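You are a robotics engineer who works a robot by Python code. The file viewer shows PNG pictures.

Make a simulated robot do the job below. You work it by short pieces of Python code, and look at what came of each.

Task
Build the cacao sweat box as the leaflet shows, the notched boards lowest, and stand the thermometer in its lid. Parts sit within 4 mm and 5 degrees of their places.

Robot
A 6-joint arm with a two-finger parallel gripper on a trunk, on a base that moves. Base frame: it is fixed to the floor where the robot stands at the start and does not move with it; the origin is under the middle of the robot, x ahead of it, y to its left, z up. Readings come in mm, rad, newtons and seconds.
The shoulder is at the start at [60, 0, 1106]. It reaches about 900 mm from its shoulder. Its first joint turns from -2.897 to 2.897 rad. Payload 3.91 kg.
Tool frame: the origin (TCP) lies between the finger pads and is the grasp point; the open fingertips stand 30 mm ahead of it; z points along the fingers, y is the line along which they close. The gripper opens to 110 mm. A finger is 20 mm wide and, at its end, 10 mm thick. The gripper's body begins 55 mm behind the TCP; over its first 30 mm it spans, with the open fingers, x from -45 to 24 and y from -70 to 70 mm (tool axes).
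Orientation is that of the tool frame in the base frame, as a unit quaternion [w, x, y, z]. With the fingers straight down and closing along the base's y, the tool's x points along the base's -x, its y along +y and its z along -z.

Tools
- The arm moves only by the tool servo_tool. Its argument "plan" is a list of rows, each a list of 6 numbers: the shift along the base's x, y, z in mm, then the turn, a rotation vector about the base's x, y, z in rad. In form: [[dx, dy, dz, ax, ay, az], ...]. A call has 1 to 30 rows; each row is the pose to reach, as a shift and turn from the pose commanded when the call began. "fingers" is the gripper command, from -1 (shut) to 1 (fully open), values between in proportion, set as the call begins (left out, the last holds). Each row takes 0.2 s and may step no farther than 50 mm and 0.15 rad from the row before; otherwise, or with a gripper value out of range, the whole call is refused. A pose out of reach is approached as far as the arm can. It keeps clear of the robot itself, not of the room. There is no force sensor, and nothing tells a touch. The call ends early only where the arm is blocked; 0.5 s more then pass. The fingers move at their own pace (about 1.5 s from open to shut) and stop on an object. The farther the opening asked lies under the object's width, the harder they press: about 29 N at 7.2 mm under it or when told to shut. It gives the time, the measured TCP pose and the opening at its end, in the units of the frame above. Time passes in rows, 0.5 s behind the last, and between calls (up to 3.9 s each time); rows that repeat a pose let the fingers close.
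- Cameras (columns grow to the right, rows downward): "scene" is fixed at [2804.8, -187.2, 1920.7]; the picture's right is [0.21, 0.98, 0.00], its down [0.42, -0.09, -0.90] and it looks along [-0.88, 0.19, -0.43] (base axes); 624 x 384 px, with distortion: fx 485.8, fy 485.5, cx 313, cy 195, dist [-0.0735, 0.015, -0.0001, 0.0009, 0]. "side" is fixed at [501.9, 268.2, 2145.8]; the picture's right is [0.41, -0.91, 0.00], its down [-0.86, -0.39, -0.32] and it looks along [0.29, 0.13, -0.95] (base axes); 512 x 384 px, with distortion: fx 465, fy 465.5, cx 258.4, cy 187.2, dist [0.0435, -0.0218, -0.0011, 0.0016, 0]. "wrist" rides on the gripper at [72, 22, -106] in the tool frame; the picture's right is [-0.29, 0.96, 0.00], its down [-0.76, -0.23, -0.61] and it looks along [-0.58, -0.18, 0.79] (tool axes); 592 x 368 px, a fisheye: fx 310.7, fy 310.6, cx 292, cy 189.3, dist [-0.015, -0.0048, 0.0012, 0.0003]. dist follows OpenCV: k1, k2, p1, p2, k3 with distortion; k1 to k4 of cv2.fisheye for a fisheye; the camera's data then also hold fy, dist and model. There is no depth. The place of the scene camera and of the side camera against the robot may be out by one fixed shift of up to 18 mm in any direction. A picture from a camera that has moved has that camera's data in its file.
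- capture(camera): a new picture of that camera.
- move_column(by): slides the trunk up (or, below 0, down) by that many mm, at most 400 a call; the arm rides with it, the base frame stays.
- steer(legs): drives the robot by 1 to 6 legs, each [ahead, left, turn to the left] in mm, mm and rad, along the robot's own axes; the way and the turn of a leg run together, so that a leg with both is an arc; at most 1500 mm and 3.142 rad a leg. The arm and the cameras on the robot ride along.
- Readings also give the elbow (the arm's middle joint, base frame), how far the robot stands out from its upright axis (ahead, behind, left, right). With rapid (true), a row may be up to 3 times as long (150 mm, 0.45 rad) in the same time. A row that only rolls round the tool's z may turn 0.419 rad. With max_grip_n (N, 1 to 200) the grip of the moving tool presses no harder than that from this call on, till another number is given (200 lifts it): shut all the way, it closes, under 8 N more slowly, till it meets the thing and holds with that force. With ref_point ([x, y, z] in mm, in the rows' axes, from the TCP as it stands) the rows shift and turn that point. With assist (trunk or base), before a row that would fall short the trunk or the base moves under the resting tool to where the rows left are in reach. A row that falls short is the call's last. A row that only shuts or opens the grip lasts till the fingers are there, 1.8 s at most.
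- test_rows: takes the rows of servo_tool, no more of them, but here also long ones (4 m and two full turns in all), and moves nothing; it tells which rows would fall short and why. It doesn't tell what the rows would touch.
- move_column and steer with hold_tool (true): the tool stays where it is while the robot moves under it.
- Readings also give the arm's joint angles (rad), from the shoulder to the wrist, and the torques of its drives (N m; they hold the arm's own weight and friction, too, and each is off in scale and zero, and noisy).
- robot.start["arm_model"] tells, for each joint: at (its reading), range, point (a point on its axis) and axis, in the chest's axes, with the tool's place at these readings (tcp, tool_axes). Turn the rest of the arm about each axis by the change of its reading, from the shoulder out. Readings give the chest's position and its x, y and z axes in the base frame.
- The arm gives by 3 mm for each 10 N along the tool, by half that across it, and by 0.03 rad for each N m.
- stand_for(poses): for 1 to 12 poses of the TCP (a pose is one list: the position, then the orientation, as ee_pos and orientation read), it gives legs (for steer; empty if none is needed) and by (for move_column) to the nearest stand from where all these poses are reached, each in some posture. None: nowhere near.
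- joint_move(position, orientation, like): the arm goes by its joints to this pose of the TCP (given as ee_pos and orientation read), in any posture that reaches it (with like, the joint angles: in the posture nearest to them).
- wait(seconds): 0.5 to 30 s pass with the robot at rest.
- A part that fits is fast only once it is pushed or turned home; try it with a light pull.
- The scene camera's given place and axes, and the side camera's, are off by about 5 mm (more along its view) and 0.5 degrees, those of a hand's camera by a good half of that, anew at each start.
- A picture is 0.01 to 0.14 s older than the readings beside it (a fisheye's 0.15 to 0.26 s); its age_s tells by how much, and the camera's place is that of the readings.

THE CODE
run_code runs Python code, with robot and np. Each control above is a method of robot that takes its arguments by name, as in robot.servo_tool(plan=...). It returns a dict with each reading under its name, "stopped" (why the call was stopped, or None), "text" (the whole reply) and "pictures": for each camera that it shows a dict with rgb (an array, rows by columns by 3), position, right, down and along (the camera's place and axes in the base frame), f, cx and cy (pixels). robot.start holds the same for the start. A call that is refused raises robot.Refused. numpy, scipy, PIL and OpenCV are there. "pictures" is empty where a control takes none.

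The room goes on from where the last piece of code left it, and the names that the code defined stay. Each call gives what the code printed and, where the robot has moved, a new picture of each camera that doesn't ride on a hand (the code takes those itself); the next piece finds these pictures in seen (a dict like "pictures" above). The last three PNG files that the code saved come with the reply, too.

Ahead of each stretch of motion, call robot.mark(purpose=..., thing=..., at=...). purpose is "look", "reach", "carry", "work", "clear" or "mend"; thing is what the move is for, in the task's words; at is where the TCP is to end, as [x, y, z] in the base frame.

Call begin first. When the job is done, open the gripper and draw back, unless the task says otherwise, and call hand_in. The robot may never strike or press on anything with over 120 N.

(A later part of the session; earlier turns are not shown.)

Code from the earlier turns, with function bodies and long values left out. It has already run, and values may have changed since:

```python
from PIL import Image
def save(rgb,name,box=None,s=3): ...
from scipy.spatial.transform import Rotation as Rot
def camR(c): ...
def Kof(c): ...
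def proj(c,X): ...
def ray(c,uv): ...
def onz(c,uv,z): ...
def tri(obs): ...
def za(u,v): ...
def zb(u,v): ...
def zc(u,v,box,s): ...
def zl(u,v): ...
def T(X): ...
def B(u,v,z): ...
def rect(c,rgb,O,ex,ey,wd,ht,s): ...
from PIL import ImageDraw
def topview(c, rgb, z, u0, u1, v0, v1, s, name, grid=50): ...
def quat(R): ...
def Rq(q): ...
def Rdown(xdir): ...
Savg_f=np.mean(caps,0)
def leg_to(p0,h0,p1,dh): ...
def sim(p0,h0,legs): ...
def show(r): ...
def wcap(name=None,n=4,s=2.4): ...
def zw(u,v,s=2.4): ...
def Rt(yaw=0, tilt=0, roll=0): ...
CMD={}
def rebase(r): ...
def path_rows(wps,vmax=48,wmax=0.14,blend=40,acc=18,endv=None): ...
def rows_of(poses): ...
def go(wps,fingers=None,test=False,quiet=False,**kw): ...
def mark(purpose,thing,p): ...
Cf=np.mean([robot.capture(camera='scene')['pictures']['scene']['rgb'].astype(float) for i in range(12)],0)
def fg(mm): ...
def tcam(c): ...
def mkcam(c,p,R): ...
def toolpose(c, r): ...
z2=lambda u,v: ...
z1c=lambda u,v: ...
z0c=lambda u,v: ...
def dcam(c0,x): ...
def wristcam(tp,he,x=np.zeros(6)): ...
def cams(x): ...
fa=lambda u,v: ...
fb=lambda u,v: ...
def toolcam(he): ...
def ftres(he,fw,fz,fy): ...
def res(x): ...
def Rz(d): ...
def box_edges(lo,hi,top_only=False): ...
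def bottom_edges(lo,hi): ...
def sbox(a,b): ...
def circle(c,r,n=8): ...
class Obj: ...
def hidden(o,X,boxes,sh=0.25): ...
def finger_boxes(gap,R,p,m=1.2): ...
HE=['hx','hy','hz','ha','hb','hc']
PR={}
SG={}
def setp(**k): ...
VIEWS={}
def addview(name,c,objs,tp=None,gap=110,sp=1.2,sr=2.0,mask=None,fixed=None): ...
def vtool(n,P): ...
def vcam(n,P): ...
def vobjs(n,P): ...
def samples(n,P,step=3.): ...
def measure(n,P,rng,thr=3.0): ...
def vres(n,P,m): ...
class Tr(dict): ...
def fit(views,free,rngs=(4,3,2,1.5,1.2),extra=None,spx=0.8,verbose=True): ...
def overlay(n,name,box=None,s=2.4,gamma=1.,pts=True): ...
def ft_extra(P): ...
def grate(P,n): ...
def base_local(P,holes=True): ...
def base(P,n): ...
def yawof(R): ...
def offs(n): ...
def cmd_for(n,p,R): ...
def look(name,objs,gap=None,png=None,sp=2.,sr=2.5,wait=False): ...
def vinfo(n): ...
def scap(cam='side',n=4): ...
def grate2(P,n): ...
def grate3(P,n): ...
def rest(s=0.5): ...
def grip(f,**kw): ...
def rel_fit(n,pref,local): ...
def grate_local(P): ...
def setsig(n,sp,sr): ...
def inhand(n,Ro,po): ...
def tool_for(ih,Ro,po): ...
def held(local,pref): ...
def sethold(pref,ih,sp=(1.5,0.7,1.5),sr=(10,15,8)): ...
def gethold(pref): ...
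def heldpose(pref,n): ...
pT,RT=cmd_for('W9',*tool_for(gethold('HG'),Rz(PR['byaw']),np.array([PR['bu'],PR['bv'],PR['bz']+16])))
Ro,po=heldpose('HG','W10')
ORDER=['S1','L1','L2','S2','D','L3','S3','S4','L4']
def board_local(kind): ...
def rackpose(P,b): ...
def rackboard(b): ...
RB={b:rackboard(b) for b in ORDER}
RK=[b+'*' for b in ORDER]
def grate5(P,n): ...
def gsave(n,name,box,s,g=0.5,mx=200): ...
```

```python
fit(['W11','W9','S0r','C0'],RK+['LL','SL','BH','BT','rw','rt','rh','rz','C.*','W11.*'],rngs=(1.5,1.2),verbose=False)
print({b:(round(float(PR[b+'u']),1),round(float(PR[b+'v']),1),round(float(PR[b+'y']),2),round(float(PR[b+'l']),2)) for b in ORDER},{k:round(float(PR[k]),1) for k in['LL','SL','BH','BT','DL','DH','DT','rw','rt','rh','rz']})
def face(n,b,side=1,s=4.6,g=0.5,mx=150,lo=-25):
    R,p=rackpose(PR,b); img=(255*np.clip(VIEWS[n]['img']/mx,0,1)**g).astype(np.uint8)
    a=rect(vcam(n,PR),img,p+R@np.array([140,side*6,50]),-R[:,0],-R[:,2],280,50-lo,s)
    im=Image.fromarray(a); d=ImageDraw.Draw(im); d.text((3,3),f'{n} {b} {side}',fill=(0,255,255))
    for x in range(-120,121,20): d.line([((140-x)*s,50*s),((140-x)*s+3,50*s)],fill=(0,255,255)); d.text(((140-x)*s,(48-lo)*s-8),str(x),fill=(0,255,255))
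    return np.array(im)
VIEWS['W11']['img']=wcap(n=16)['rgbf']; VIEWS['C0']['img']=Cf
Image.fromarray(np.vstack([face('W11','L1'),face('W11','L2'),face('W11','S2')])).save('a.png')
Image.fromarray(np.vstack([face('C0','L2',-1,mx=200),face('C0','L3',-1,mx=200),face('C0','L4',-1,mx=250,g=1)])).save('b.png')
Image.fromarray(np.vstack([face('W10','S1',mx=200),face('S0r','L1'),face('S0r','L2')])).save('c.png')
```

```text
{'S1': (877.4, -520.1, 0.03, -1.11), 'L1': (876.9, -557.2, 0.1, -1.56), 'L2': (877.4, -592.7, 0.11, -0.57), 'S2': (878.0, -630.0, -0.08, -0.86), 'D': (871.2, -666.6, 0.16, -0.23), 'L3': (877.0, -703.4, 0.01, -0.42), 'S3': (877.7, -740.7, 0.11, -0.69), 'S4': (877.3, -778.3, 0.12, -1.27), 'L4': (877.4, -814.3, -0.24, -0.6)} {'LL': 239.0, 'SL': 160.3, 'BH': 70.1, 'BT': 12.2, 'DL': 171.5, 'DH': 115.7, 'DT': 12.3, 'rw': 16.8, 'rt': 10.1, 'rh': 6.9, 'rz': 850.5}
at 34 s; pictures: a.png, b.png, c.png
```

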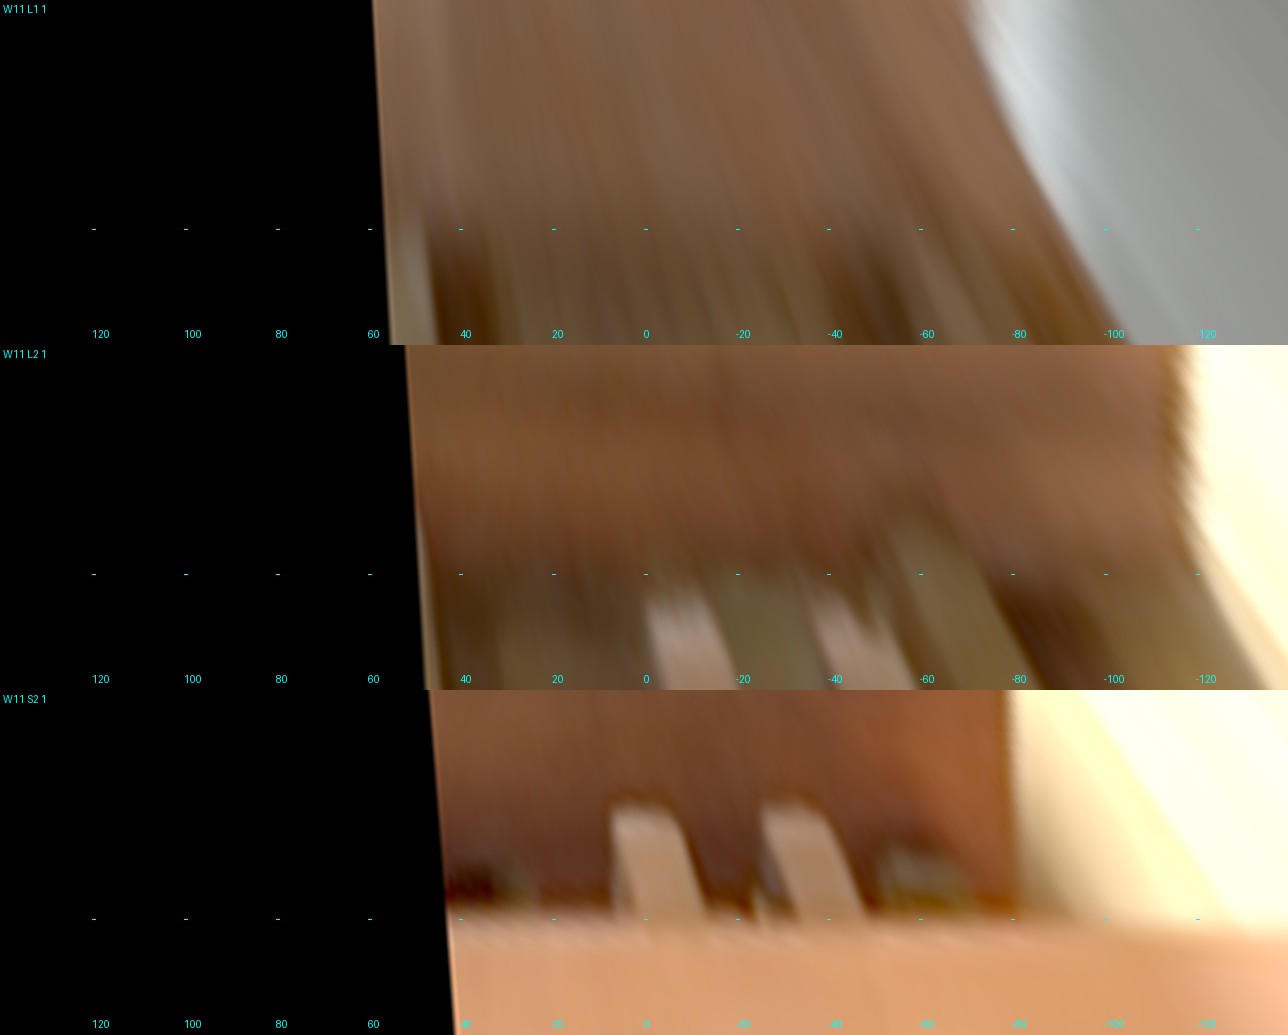

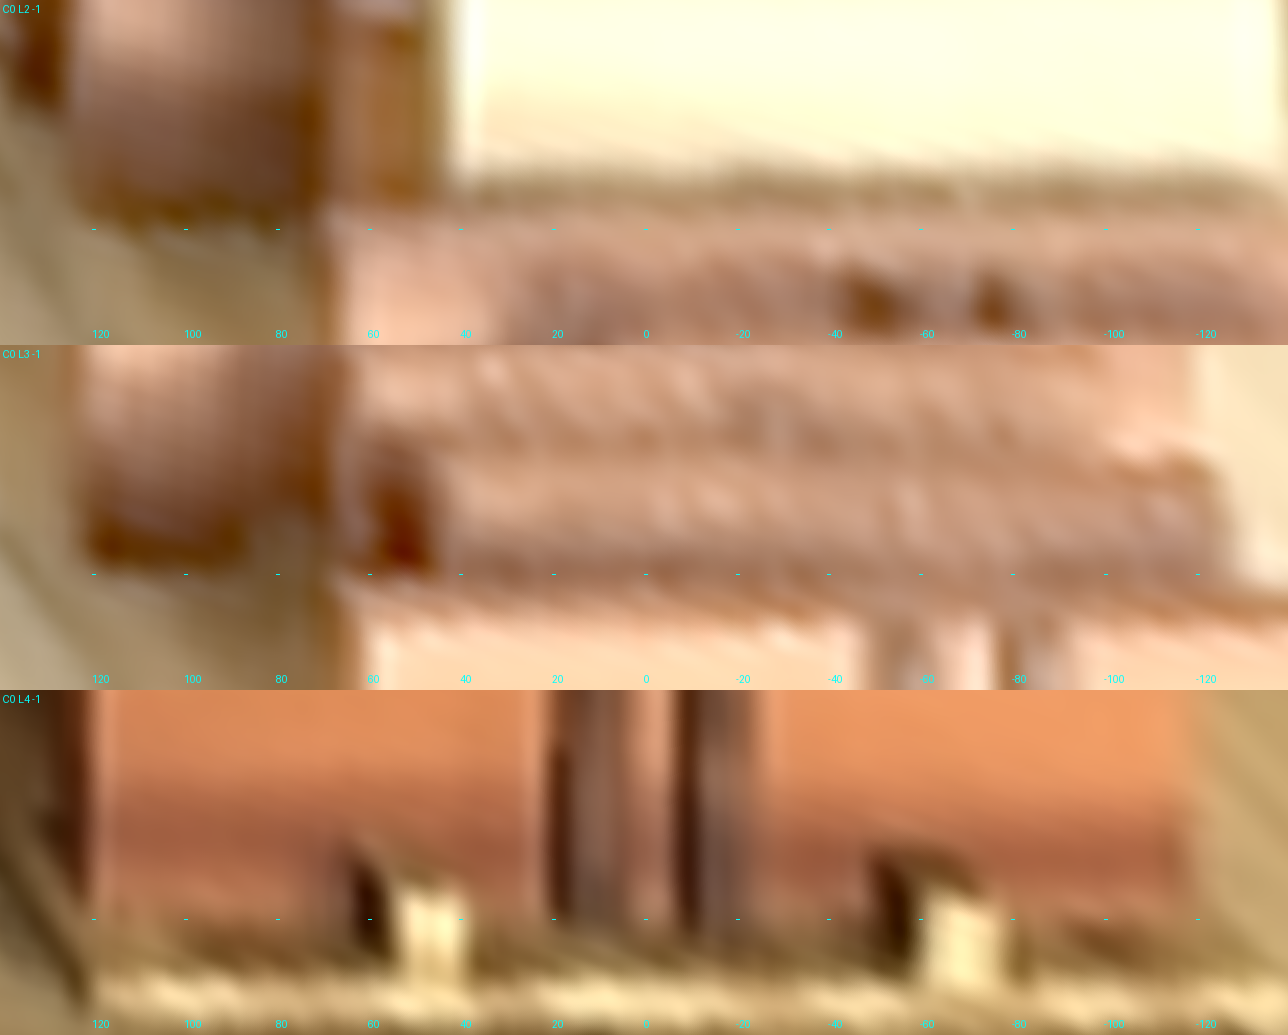

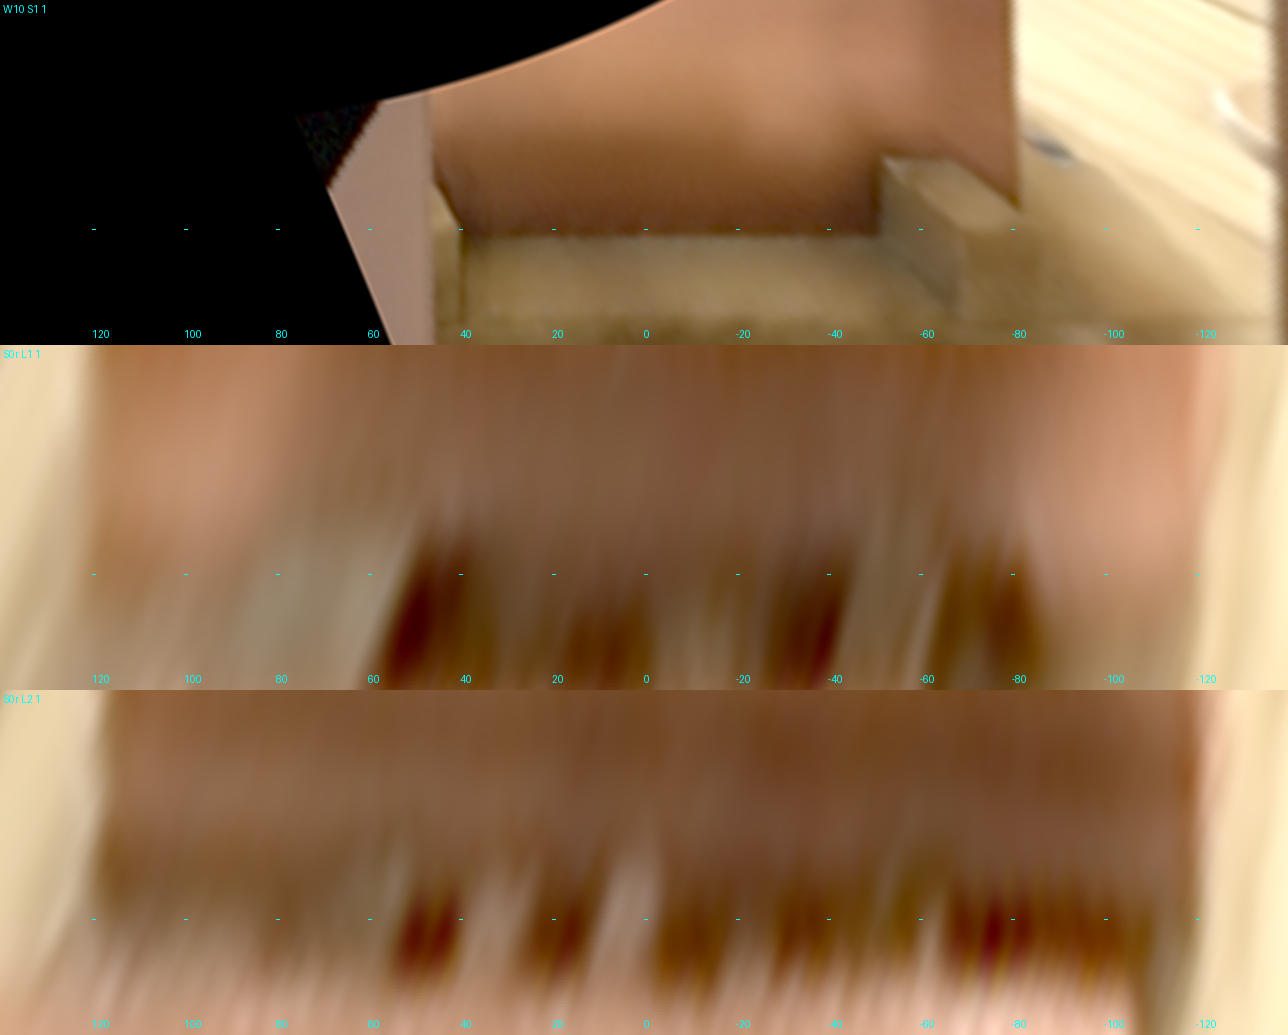

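```python
tc=toolcam(np.array([PR[k] for k in HE]))
for q in [(1075,95),(1152,232),(1218,235)]:
    d=ray(tc,fb(*q))[0]; X=tc['position']+d*(10-tc['position'][0])/d[0]; print('finger',X-[0,32,0])
def topc(b,x=0.,dz=0.):
    R,p=rackpose(PR,b); H=PR['DH'] if b=='D' else PR['BH']; return p+R@np.array([x,0,H+dz])
tgt=topc('L1',-34,-12)+[0,0,15]; print(tgt)
p,R=cmd_for('W11',tgt,Rt(0.0)); p[2]-=1.0
R=Rt(-0.1,0.1)
print(p)
mark('reach','the first notched long board',p)
r=go([(p+[4,6,85],R),(p+[0,0,48],R,25),(p,R,14)],fingers=fg(23),blend=24,endv=6); r=rest()
look('W12',[grate5,base]+list(RB.values()),sp=1.2,sr=2)
fit(['W12'],['W12.*'],rngs=(4,3,2,1.5,1.2)); vinfo('W12'); overlay('W12','a.png',gamma=0.6)
```

```text
finger [10.   9.5 27.1]
finger [10.   9.6  2.9]
finger [10.  13.6  0.6]
[ 842.9 -555.7  923.6]
[ 843.2 -555.   921.1]
t 37.0 stop None tcp [ 842.9 -556.8  921.1] yaw 0.20 tilt(u,v) 0.30 0.12 gap 22.4 base [1384.3 -381.5] -2.314
   j [-0.344, 0.887, 0.0, 1.354, 0.0, 0.906, 0.342] tq [-0.07, -18.28, -0.38, -4.95, 0.09, -0.03, -0.02] trunk [-546.0, 44.0]
   read-cmd [-0.2 -1.9 -0. ] [0.12, -0.4, 0.3]
{'W12': (662, 0.27)}
W12.0=-0.42(0.09)  W12.1=0.70(0.04)  W12.2=1.49(0.09)  W12.3=-0.53(0.63)  W12.4=-2.93(1.02)  W12.5=0.23(0.46)
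W12 tool [ 842.8 -555.5  922.5] yaw 0.21 tilt [0.41, 0.07] est-cmd [-0.4 -0.5  1.4] [0.07, -0.51, 0.31] read-cmd [ 0.1 -1.2 -0.1]
at 38 s; pictures: scene, side, a.png
```

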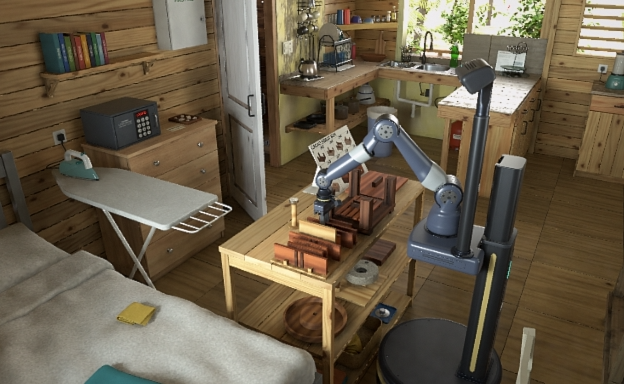

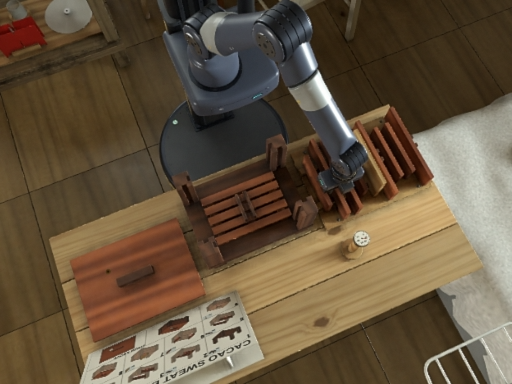

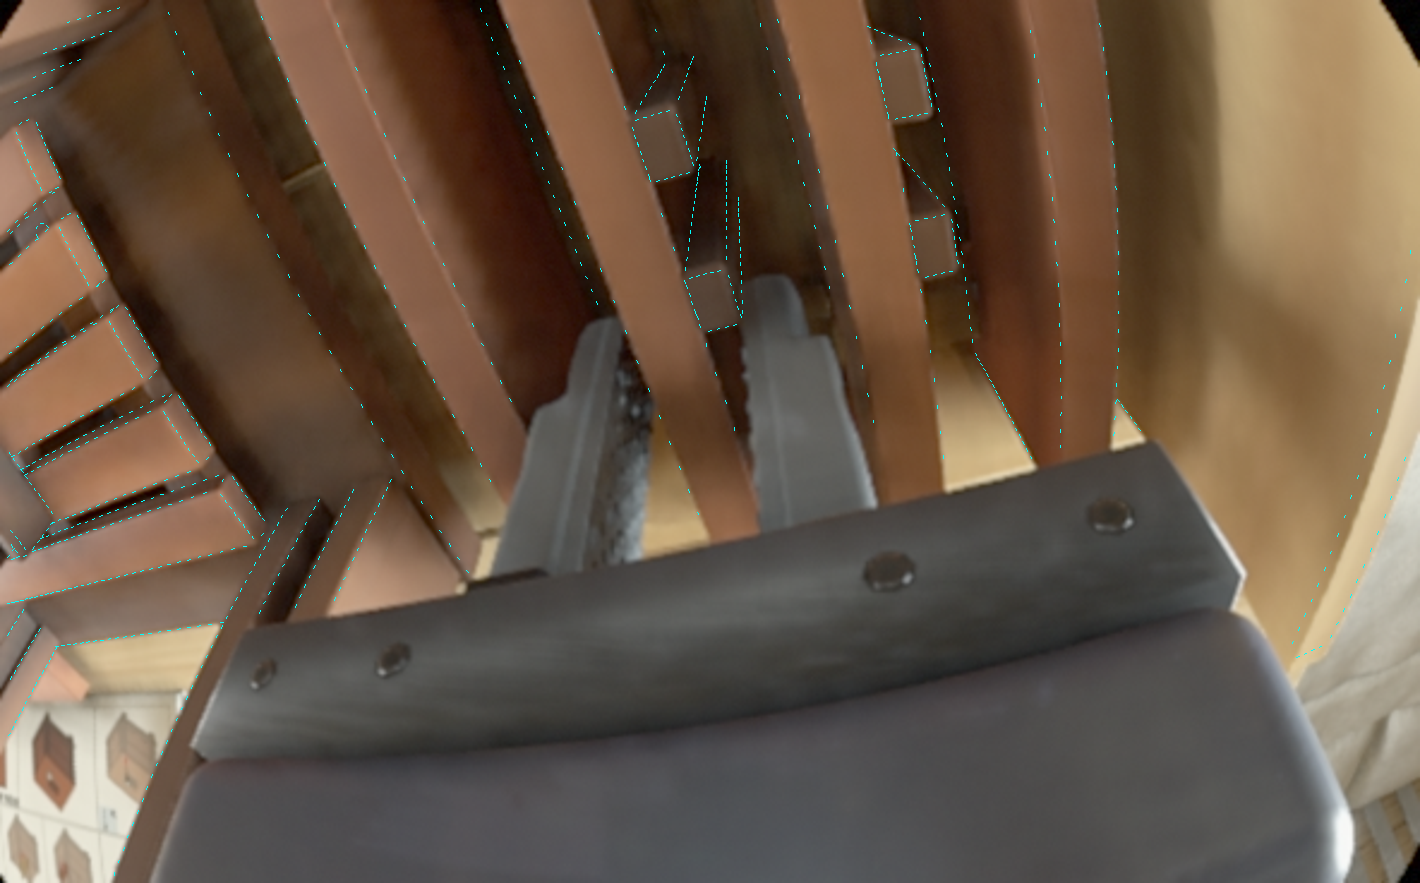

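```python
r=grip(-1)
def others(*ex): return [RB[b] for b in ORDER if b not in ex and b not in GONE]
GONE=set()
# refine the rack with the close view
fit(['W12','W11','W9','S0r','C0'],RK+['LL','SL','BH','BT','rw','rt','rh','rz','C.*','W11.*','W12.*'],rngs=(1.5,1.2),verbose=False)
print({b:(round(float(PR[b+'u']),1),round(float(PR[b+'v']),1),round(float(PR[b+'y']),2),round(float(PR[b+'l']),2)) for b in ORDER},{k:round(float(PR[k]),1) for k in['LL','SL','BH','BT','DL','DH','DT','rw','rt','rh','rz']})
def init_hold(pref,b,n):
    R0,p0=inhand(n,*rackpose(PR,b)); print('before closing',p0,np.degrees(Rot.from_matrix(R0@np.diag([1,-1,-1])).as_rotvec()).round(2).tolist())
    rv=Rot.from_matrix(R0@np.diag([1,-1,-1])).as_rotvec(); R1=Rot.from_rotvec([0,rv[1],0]).as_matrix()@np.diag([1,-1,-1.]); p0=p0.copy(); p0[1]=0
    sethold(pref,(R1,p0),sp=(1,0.5,0.7),sr=(4,6,4))
def hinfo(pref):
    R0,p0=gethold(pref); print(pref,'in hand',p0.round(2).tolist(),np.degrees(Rot.from_matrix(R0@np.diag([1,-1,-1])).as_rotvec()).round(2).tolist())
init_hold('H1','L1','W12')
look('W13',[held(board_local('L'),'H1'),grate5,base]+others('L1'),sp=1.2,sr=2)
for j in range(6): PR[f'W13.{j}']=PR[f'W12.{j}']
fit(['W13'],['W13.*','H1.*'],rngs=(3,2,1.5,1.2)); vinfo('W13'); hinfo('H1'); overlay('W13','a.png',gamma=0.6)
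```

```text
t 38.3 stop None tcp [ 842.9 -557.3  921.4] yaw 0.20 tilt(u,v) 0.30 0.12 gap 11.5 base [1384.3 -381.5] -2.314
   j [-0.346, 0.887, 0.0, 1.353, 0.0, 0.908, 0.344] tq [-0.26, -17.92, -0.12, -4.95, 0.08, 0.01, -0.07] trunk [-546.0, 44.0]
   read-cmd [-0.2 -2.3  0.3]
{'S1': (877.3, -519.7, 0.04, -0.66), 'L1': (877.1, -557.3, 0.0, -1.47), 'L2': (877.4, -592.9, 0.02, -0.58), 'S2': (877.9, -629.8, -0.16, -0.53), 'D': (871.5, -666.3, -0.14, -0.07), 'L3': (877.4, -704.0, 0.07, -0.89), 'S3': (877.5, -740.9, 0.11, -0.71), 'S4': (877.1, -778.3, 0.15, -1.12), 'L4': (877.4, -814.3, -0.21, -0.48)} {'LL': 239.3, 'SL': 160.4, 'BH': 69.5, 'BT': 12.1, 'DL': 170.9, 'DH': 116.2, 'DT': 12.3, 'rw': 15.9, 'rt': 10.9, 'rh': 6.8, 'rz': 851.0}
before closing [33.9  1.9 71.7] [-1.58, -0.42, 0.16]
{'W13': (709, 0.24)}
H1.0=-0.08(0.41)  H1.1=-0.13(0.24)  H1.2=0.32(0.51)  H1.3=-0.51(3.29)  H1.4=-0.13(5.21)  H1.5=1.30(2.78)  W13.0=-0.55(0.08)  W13.1=0.50(0.04)  W13.2=1.43(0.07)  W13.3=0.70(0.57)  W13.4=-3.55(0.91)  W13.5=-0.64(0.43)
W13 tool [ 842.6 -556.   922.7] yaw 0.15 tilt [0.47, 0.15] est-cmd [-0.5 -1.   1.6] [0.15, -0.57, 0.25] read-cmd [ 0.  -1.6  0.1]
H1 in hand [33.83, -0.13, 72.04] [-0.03, -0.43, 0.07]
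at 38 s; pictures: scene, side, a.png
```

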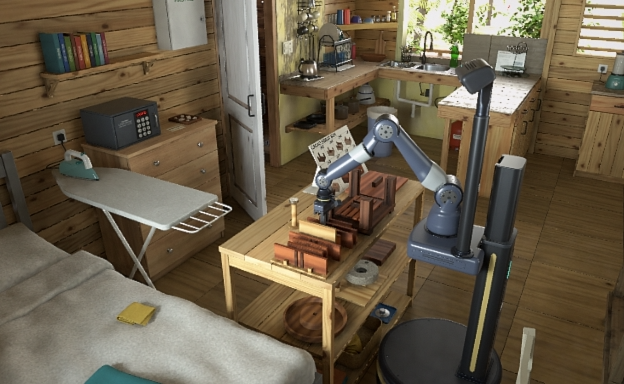

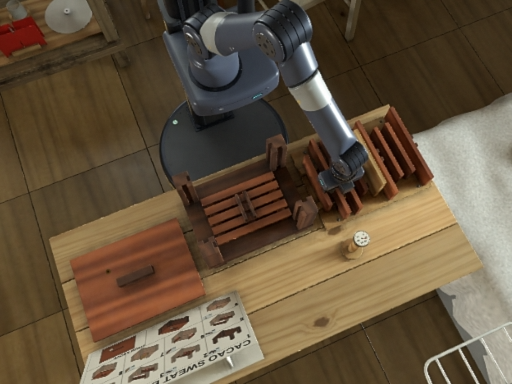

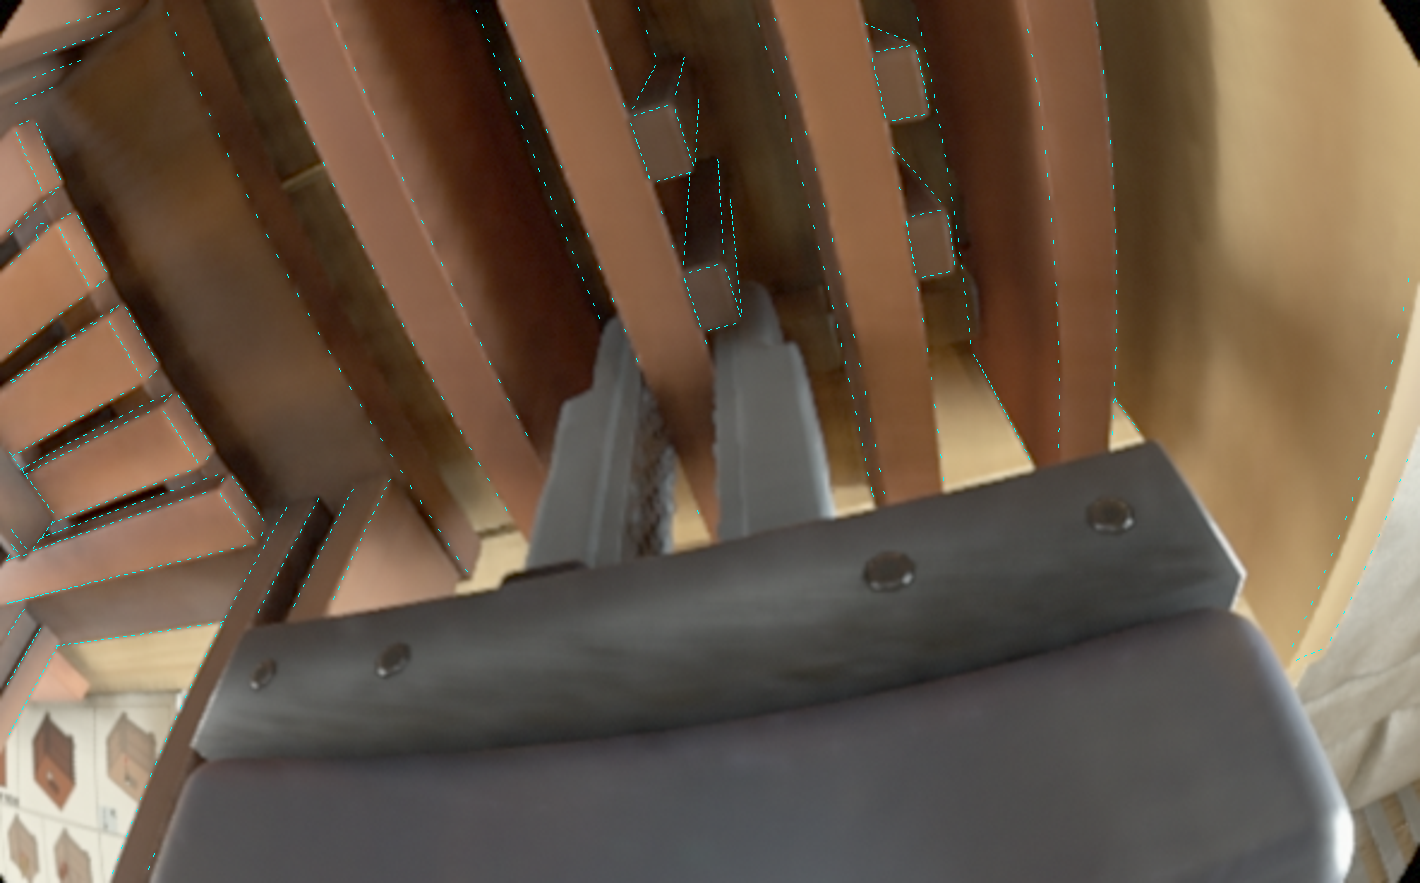

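```python
def slotpose(kind,sgn,z):
    Rb=Rz(PR['byaw']); o=np.array([PR['bu'],PR['bv'],PR['bz']+z])
    if kind=='L': return Rb@Rz(90 if sgn<0 else -90), o+Rb@np.array([sgn*(PR['bW']/2-PR['bso']),0,0])
    if kind=='S': return Rb, o+Rb@np.array([0,sgn*(PR['bL']/2-PR['bso']),0])
    return Rb,o
pS,RS=tool_for(gethold('H1'),*slotpose('L',-1,PR['bh']+6)); print(pS)
mark('carry','the first notched long board',pS-[0,0,146])
r=go([(CMD['p']+[0,0,25],CMD['R'],14),(np.r_[CMD['p'][:2],1108],CMD['R'])])
sc=scap('scene'); save(sc.astype(np.uint8),'a.png',(280,150,400,270),9)
s14=scap(); save((255*np.clip(s14/200,0,1)**0.6).astype(np.uint8),'b.png',(280,95,445,245),7)
```

```text
[ 797.7 -336.1 1093.3]
t 40.2 stop None tcp [ 841.7 -555.7 1108.5] yaw 0.20 tilt(u,v) 0.35 0.22 gap 11.5 base [1384.3 -381.5] -2.314
   j [-0.344, 0.621, 0.0, 1.176, 0.0, 1.349, 0.342] tq [-0.48, -16.09, -0.41, -6.9, 0.07, 0.01, -0.03] trunk [-546.0, 44.0]
   read-cmd [-1.4 -0.7  0.5] [0.22, -0.45, 0.3]
at 40 s; pictures: scene, side, a.png, b.png
```

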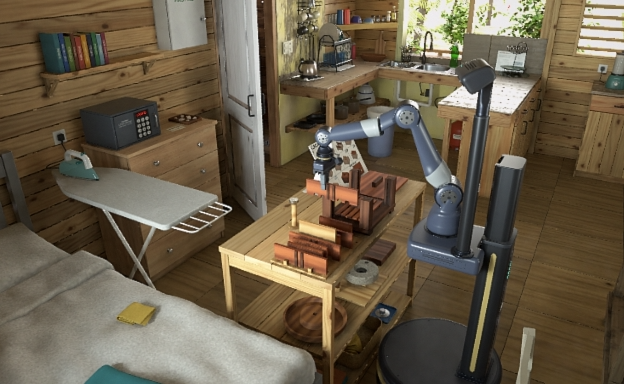

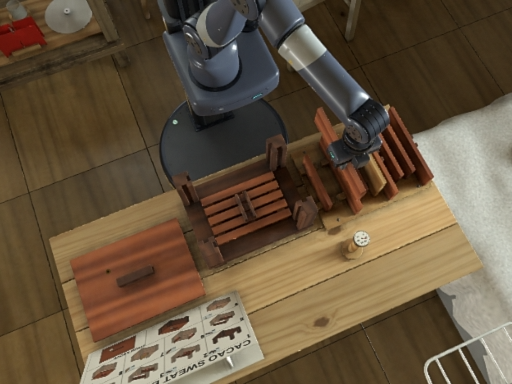

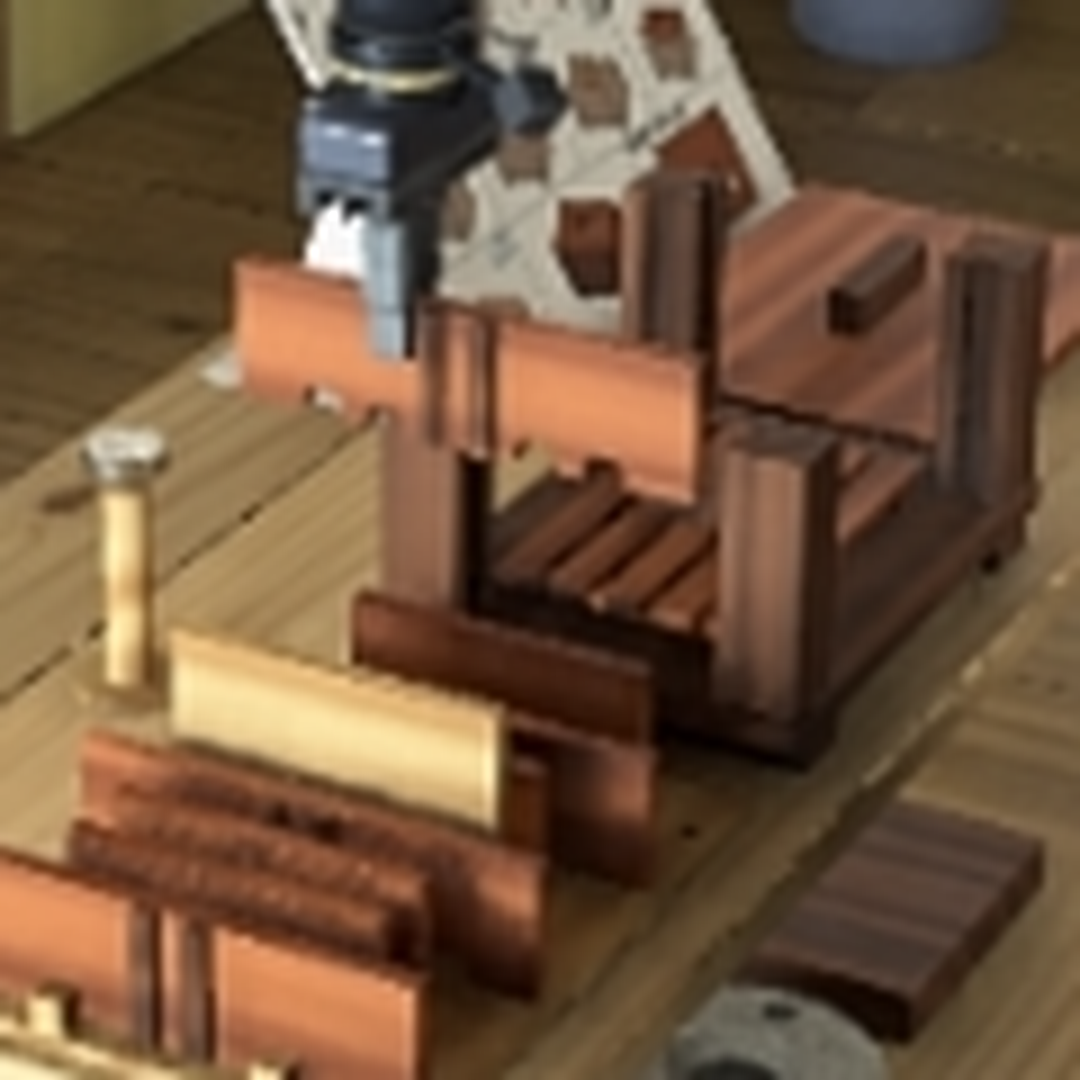

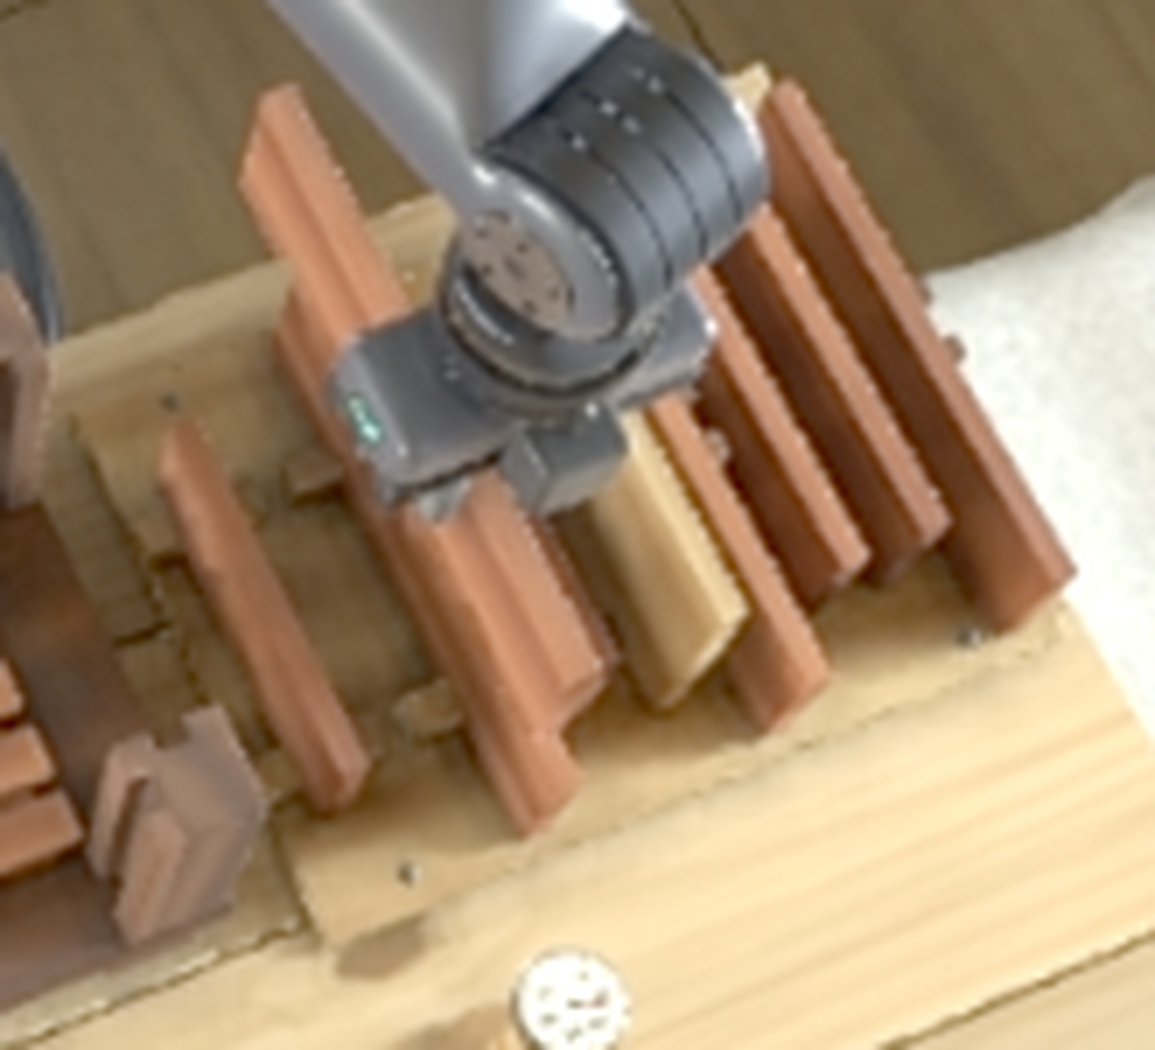

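```python
GONE.add('L1')
look('W14',[held(board_local('L'),'H1'),grate5,base]+others(),sp=3,sr=4,png='c.png')
def bias(R):  # the usual error of the reached orientation
    return Rot.from_rotvec(-np.radians([0.15,-0.35,0.1])).as_matrix()@R
pC=pS-[-0.5,-0.7,1.0]; RC=bias(RS)
r=go([(pC+[4,-15,16],RC),(pC,RC,12)],blend=20,endv=5,wmax=0.145); r=rest()
def boxobjs(): return [grate5,base]+[PLACED[k] for k in PLACED]
PLACED={}
sethold('H1b',gethold('H1'),sp=(0.7,0.3,0.7),sr=(3,10,2.5))
look('W15',[held(board_local('L'),'H1b')]+boxobjs()+others(),sp=1.2,sr=2)
fit(['W15'],['W15.*','H1b.*'],rngs=(4,3,2,1.5,1.2)); vinfo('W15'); hinfo('H1b'); overlay('W15','a.png',gamma=0.6)
def report(pref,n,kind,sgn):
    Ro,po=heldpose(pref,n); Rs,ps=slotpose(kind,sgn,0); L=PR[kind+'L']/2; H=PR['DH'] if kind=='D' else PR['BH']
    for nm,x in(('-x end',-L),('+x end',L)):
        print('  ',nm,'bottom (along,across,z)',(Rs.T@(po+Ro@[x,0,0]-ps)-[x,0,0]).round(2).tolist(),'top',(Rs.T@(po+Ro@[x,0,H]-ps)-[x,0,0]).round(2).tolist())
    print('   rot',np.degrees(Rot.from_matrix(Rs.T@Ro).as_rotvec()).round(2).tolist())
report('H1b','W15','L',-1)
def heldfixed(kind,pref,n):
    return lambda P,m: held(board_local(kind),pref)(P,n)
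addview('S15',dict(rgbf=scap()),[heldfixed('L','H1b','W15')]+boxobjs(),fixed='S'); overlay('S15','b.png',(165,125,335,285),7,gamma=0.7)
```

```text
t 43.7 stop None tcp [ 796.8 -336.7 1091.8] yaw 89.84 tilt(u,v) -0.38 0.34 gap 11.5 base [1384.3 -381.5] -2.314
   j [0.089, 0.674, 0.0, 1.141, -0.007, 1.316, -1.655] tq [-0.12, -17.67, -0.38, -7.12, -0.12, -0.02, -0.05] trunk [-546.0, 44.0]
   read-cmd [-1.4 -1.2 -0.5] [0.06, 0.0, -0.04]
{'W15': (722, 0.31)}
H1b.0=0.68(0.35)  H1b.1=-0.10(0.13)  H1b.2=0.48(0.42)  H1b.3=1.20(2.13)  H1b.4=-1.26(4.89)  H1b.5=-0.41(2.09)  W15.0=-1.39(0.29)  W15.1=2.08(0.33)  W15.2=0.37(0.38)  W15.3=0.01(1.65)  W15.4=0.38(1.43)  W15.5=-2.46(0.92)
W15 tool [ 797.  -334.3 1092.2] yaw 89.69 tilt [-0.42, 0.4] est-cmd [-1.2  1.2 -0. ] [0.12, 0.04, -0.19] read-cmd [ 0.2 -0.9 -0.4]
H1b in hand [34.51, -0.23, 72.52] [0.04, -0.5, 0.05]
   -x end bottom (along,across,z) [2.5, 1.7, 145.27] top [2.63, 1.14, 214.72]
   +x end bottom (along,across,z) [2.5, 0.61, 144.84] top [2.62, 0.05, 214.29]
   rot [0.46, 0.1, -0.26]
at 44 s; pictures: scene, side, c.png, a.png, b.png
```

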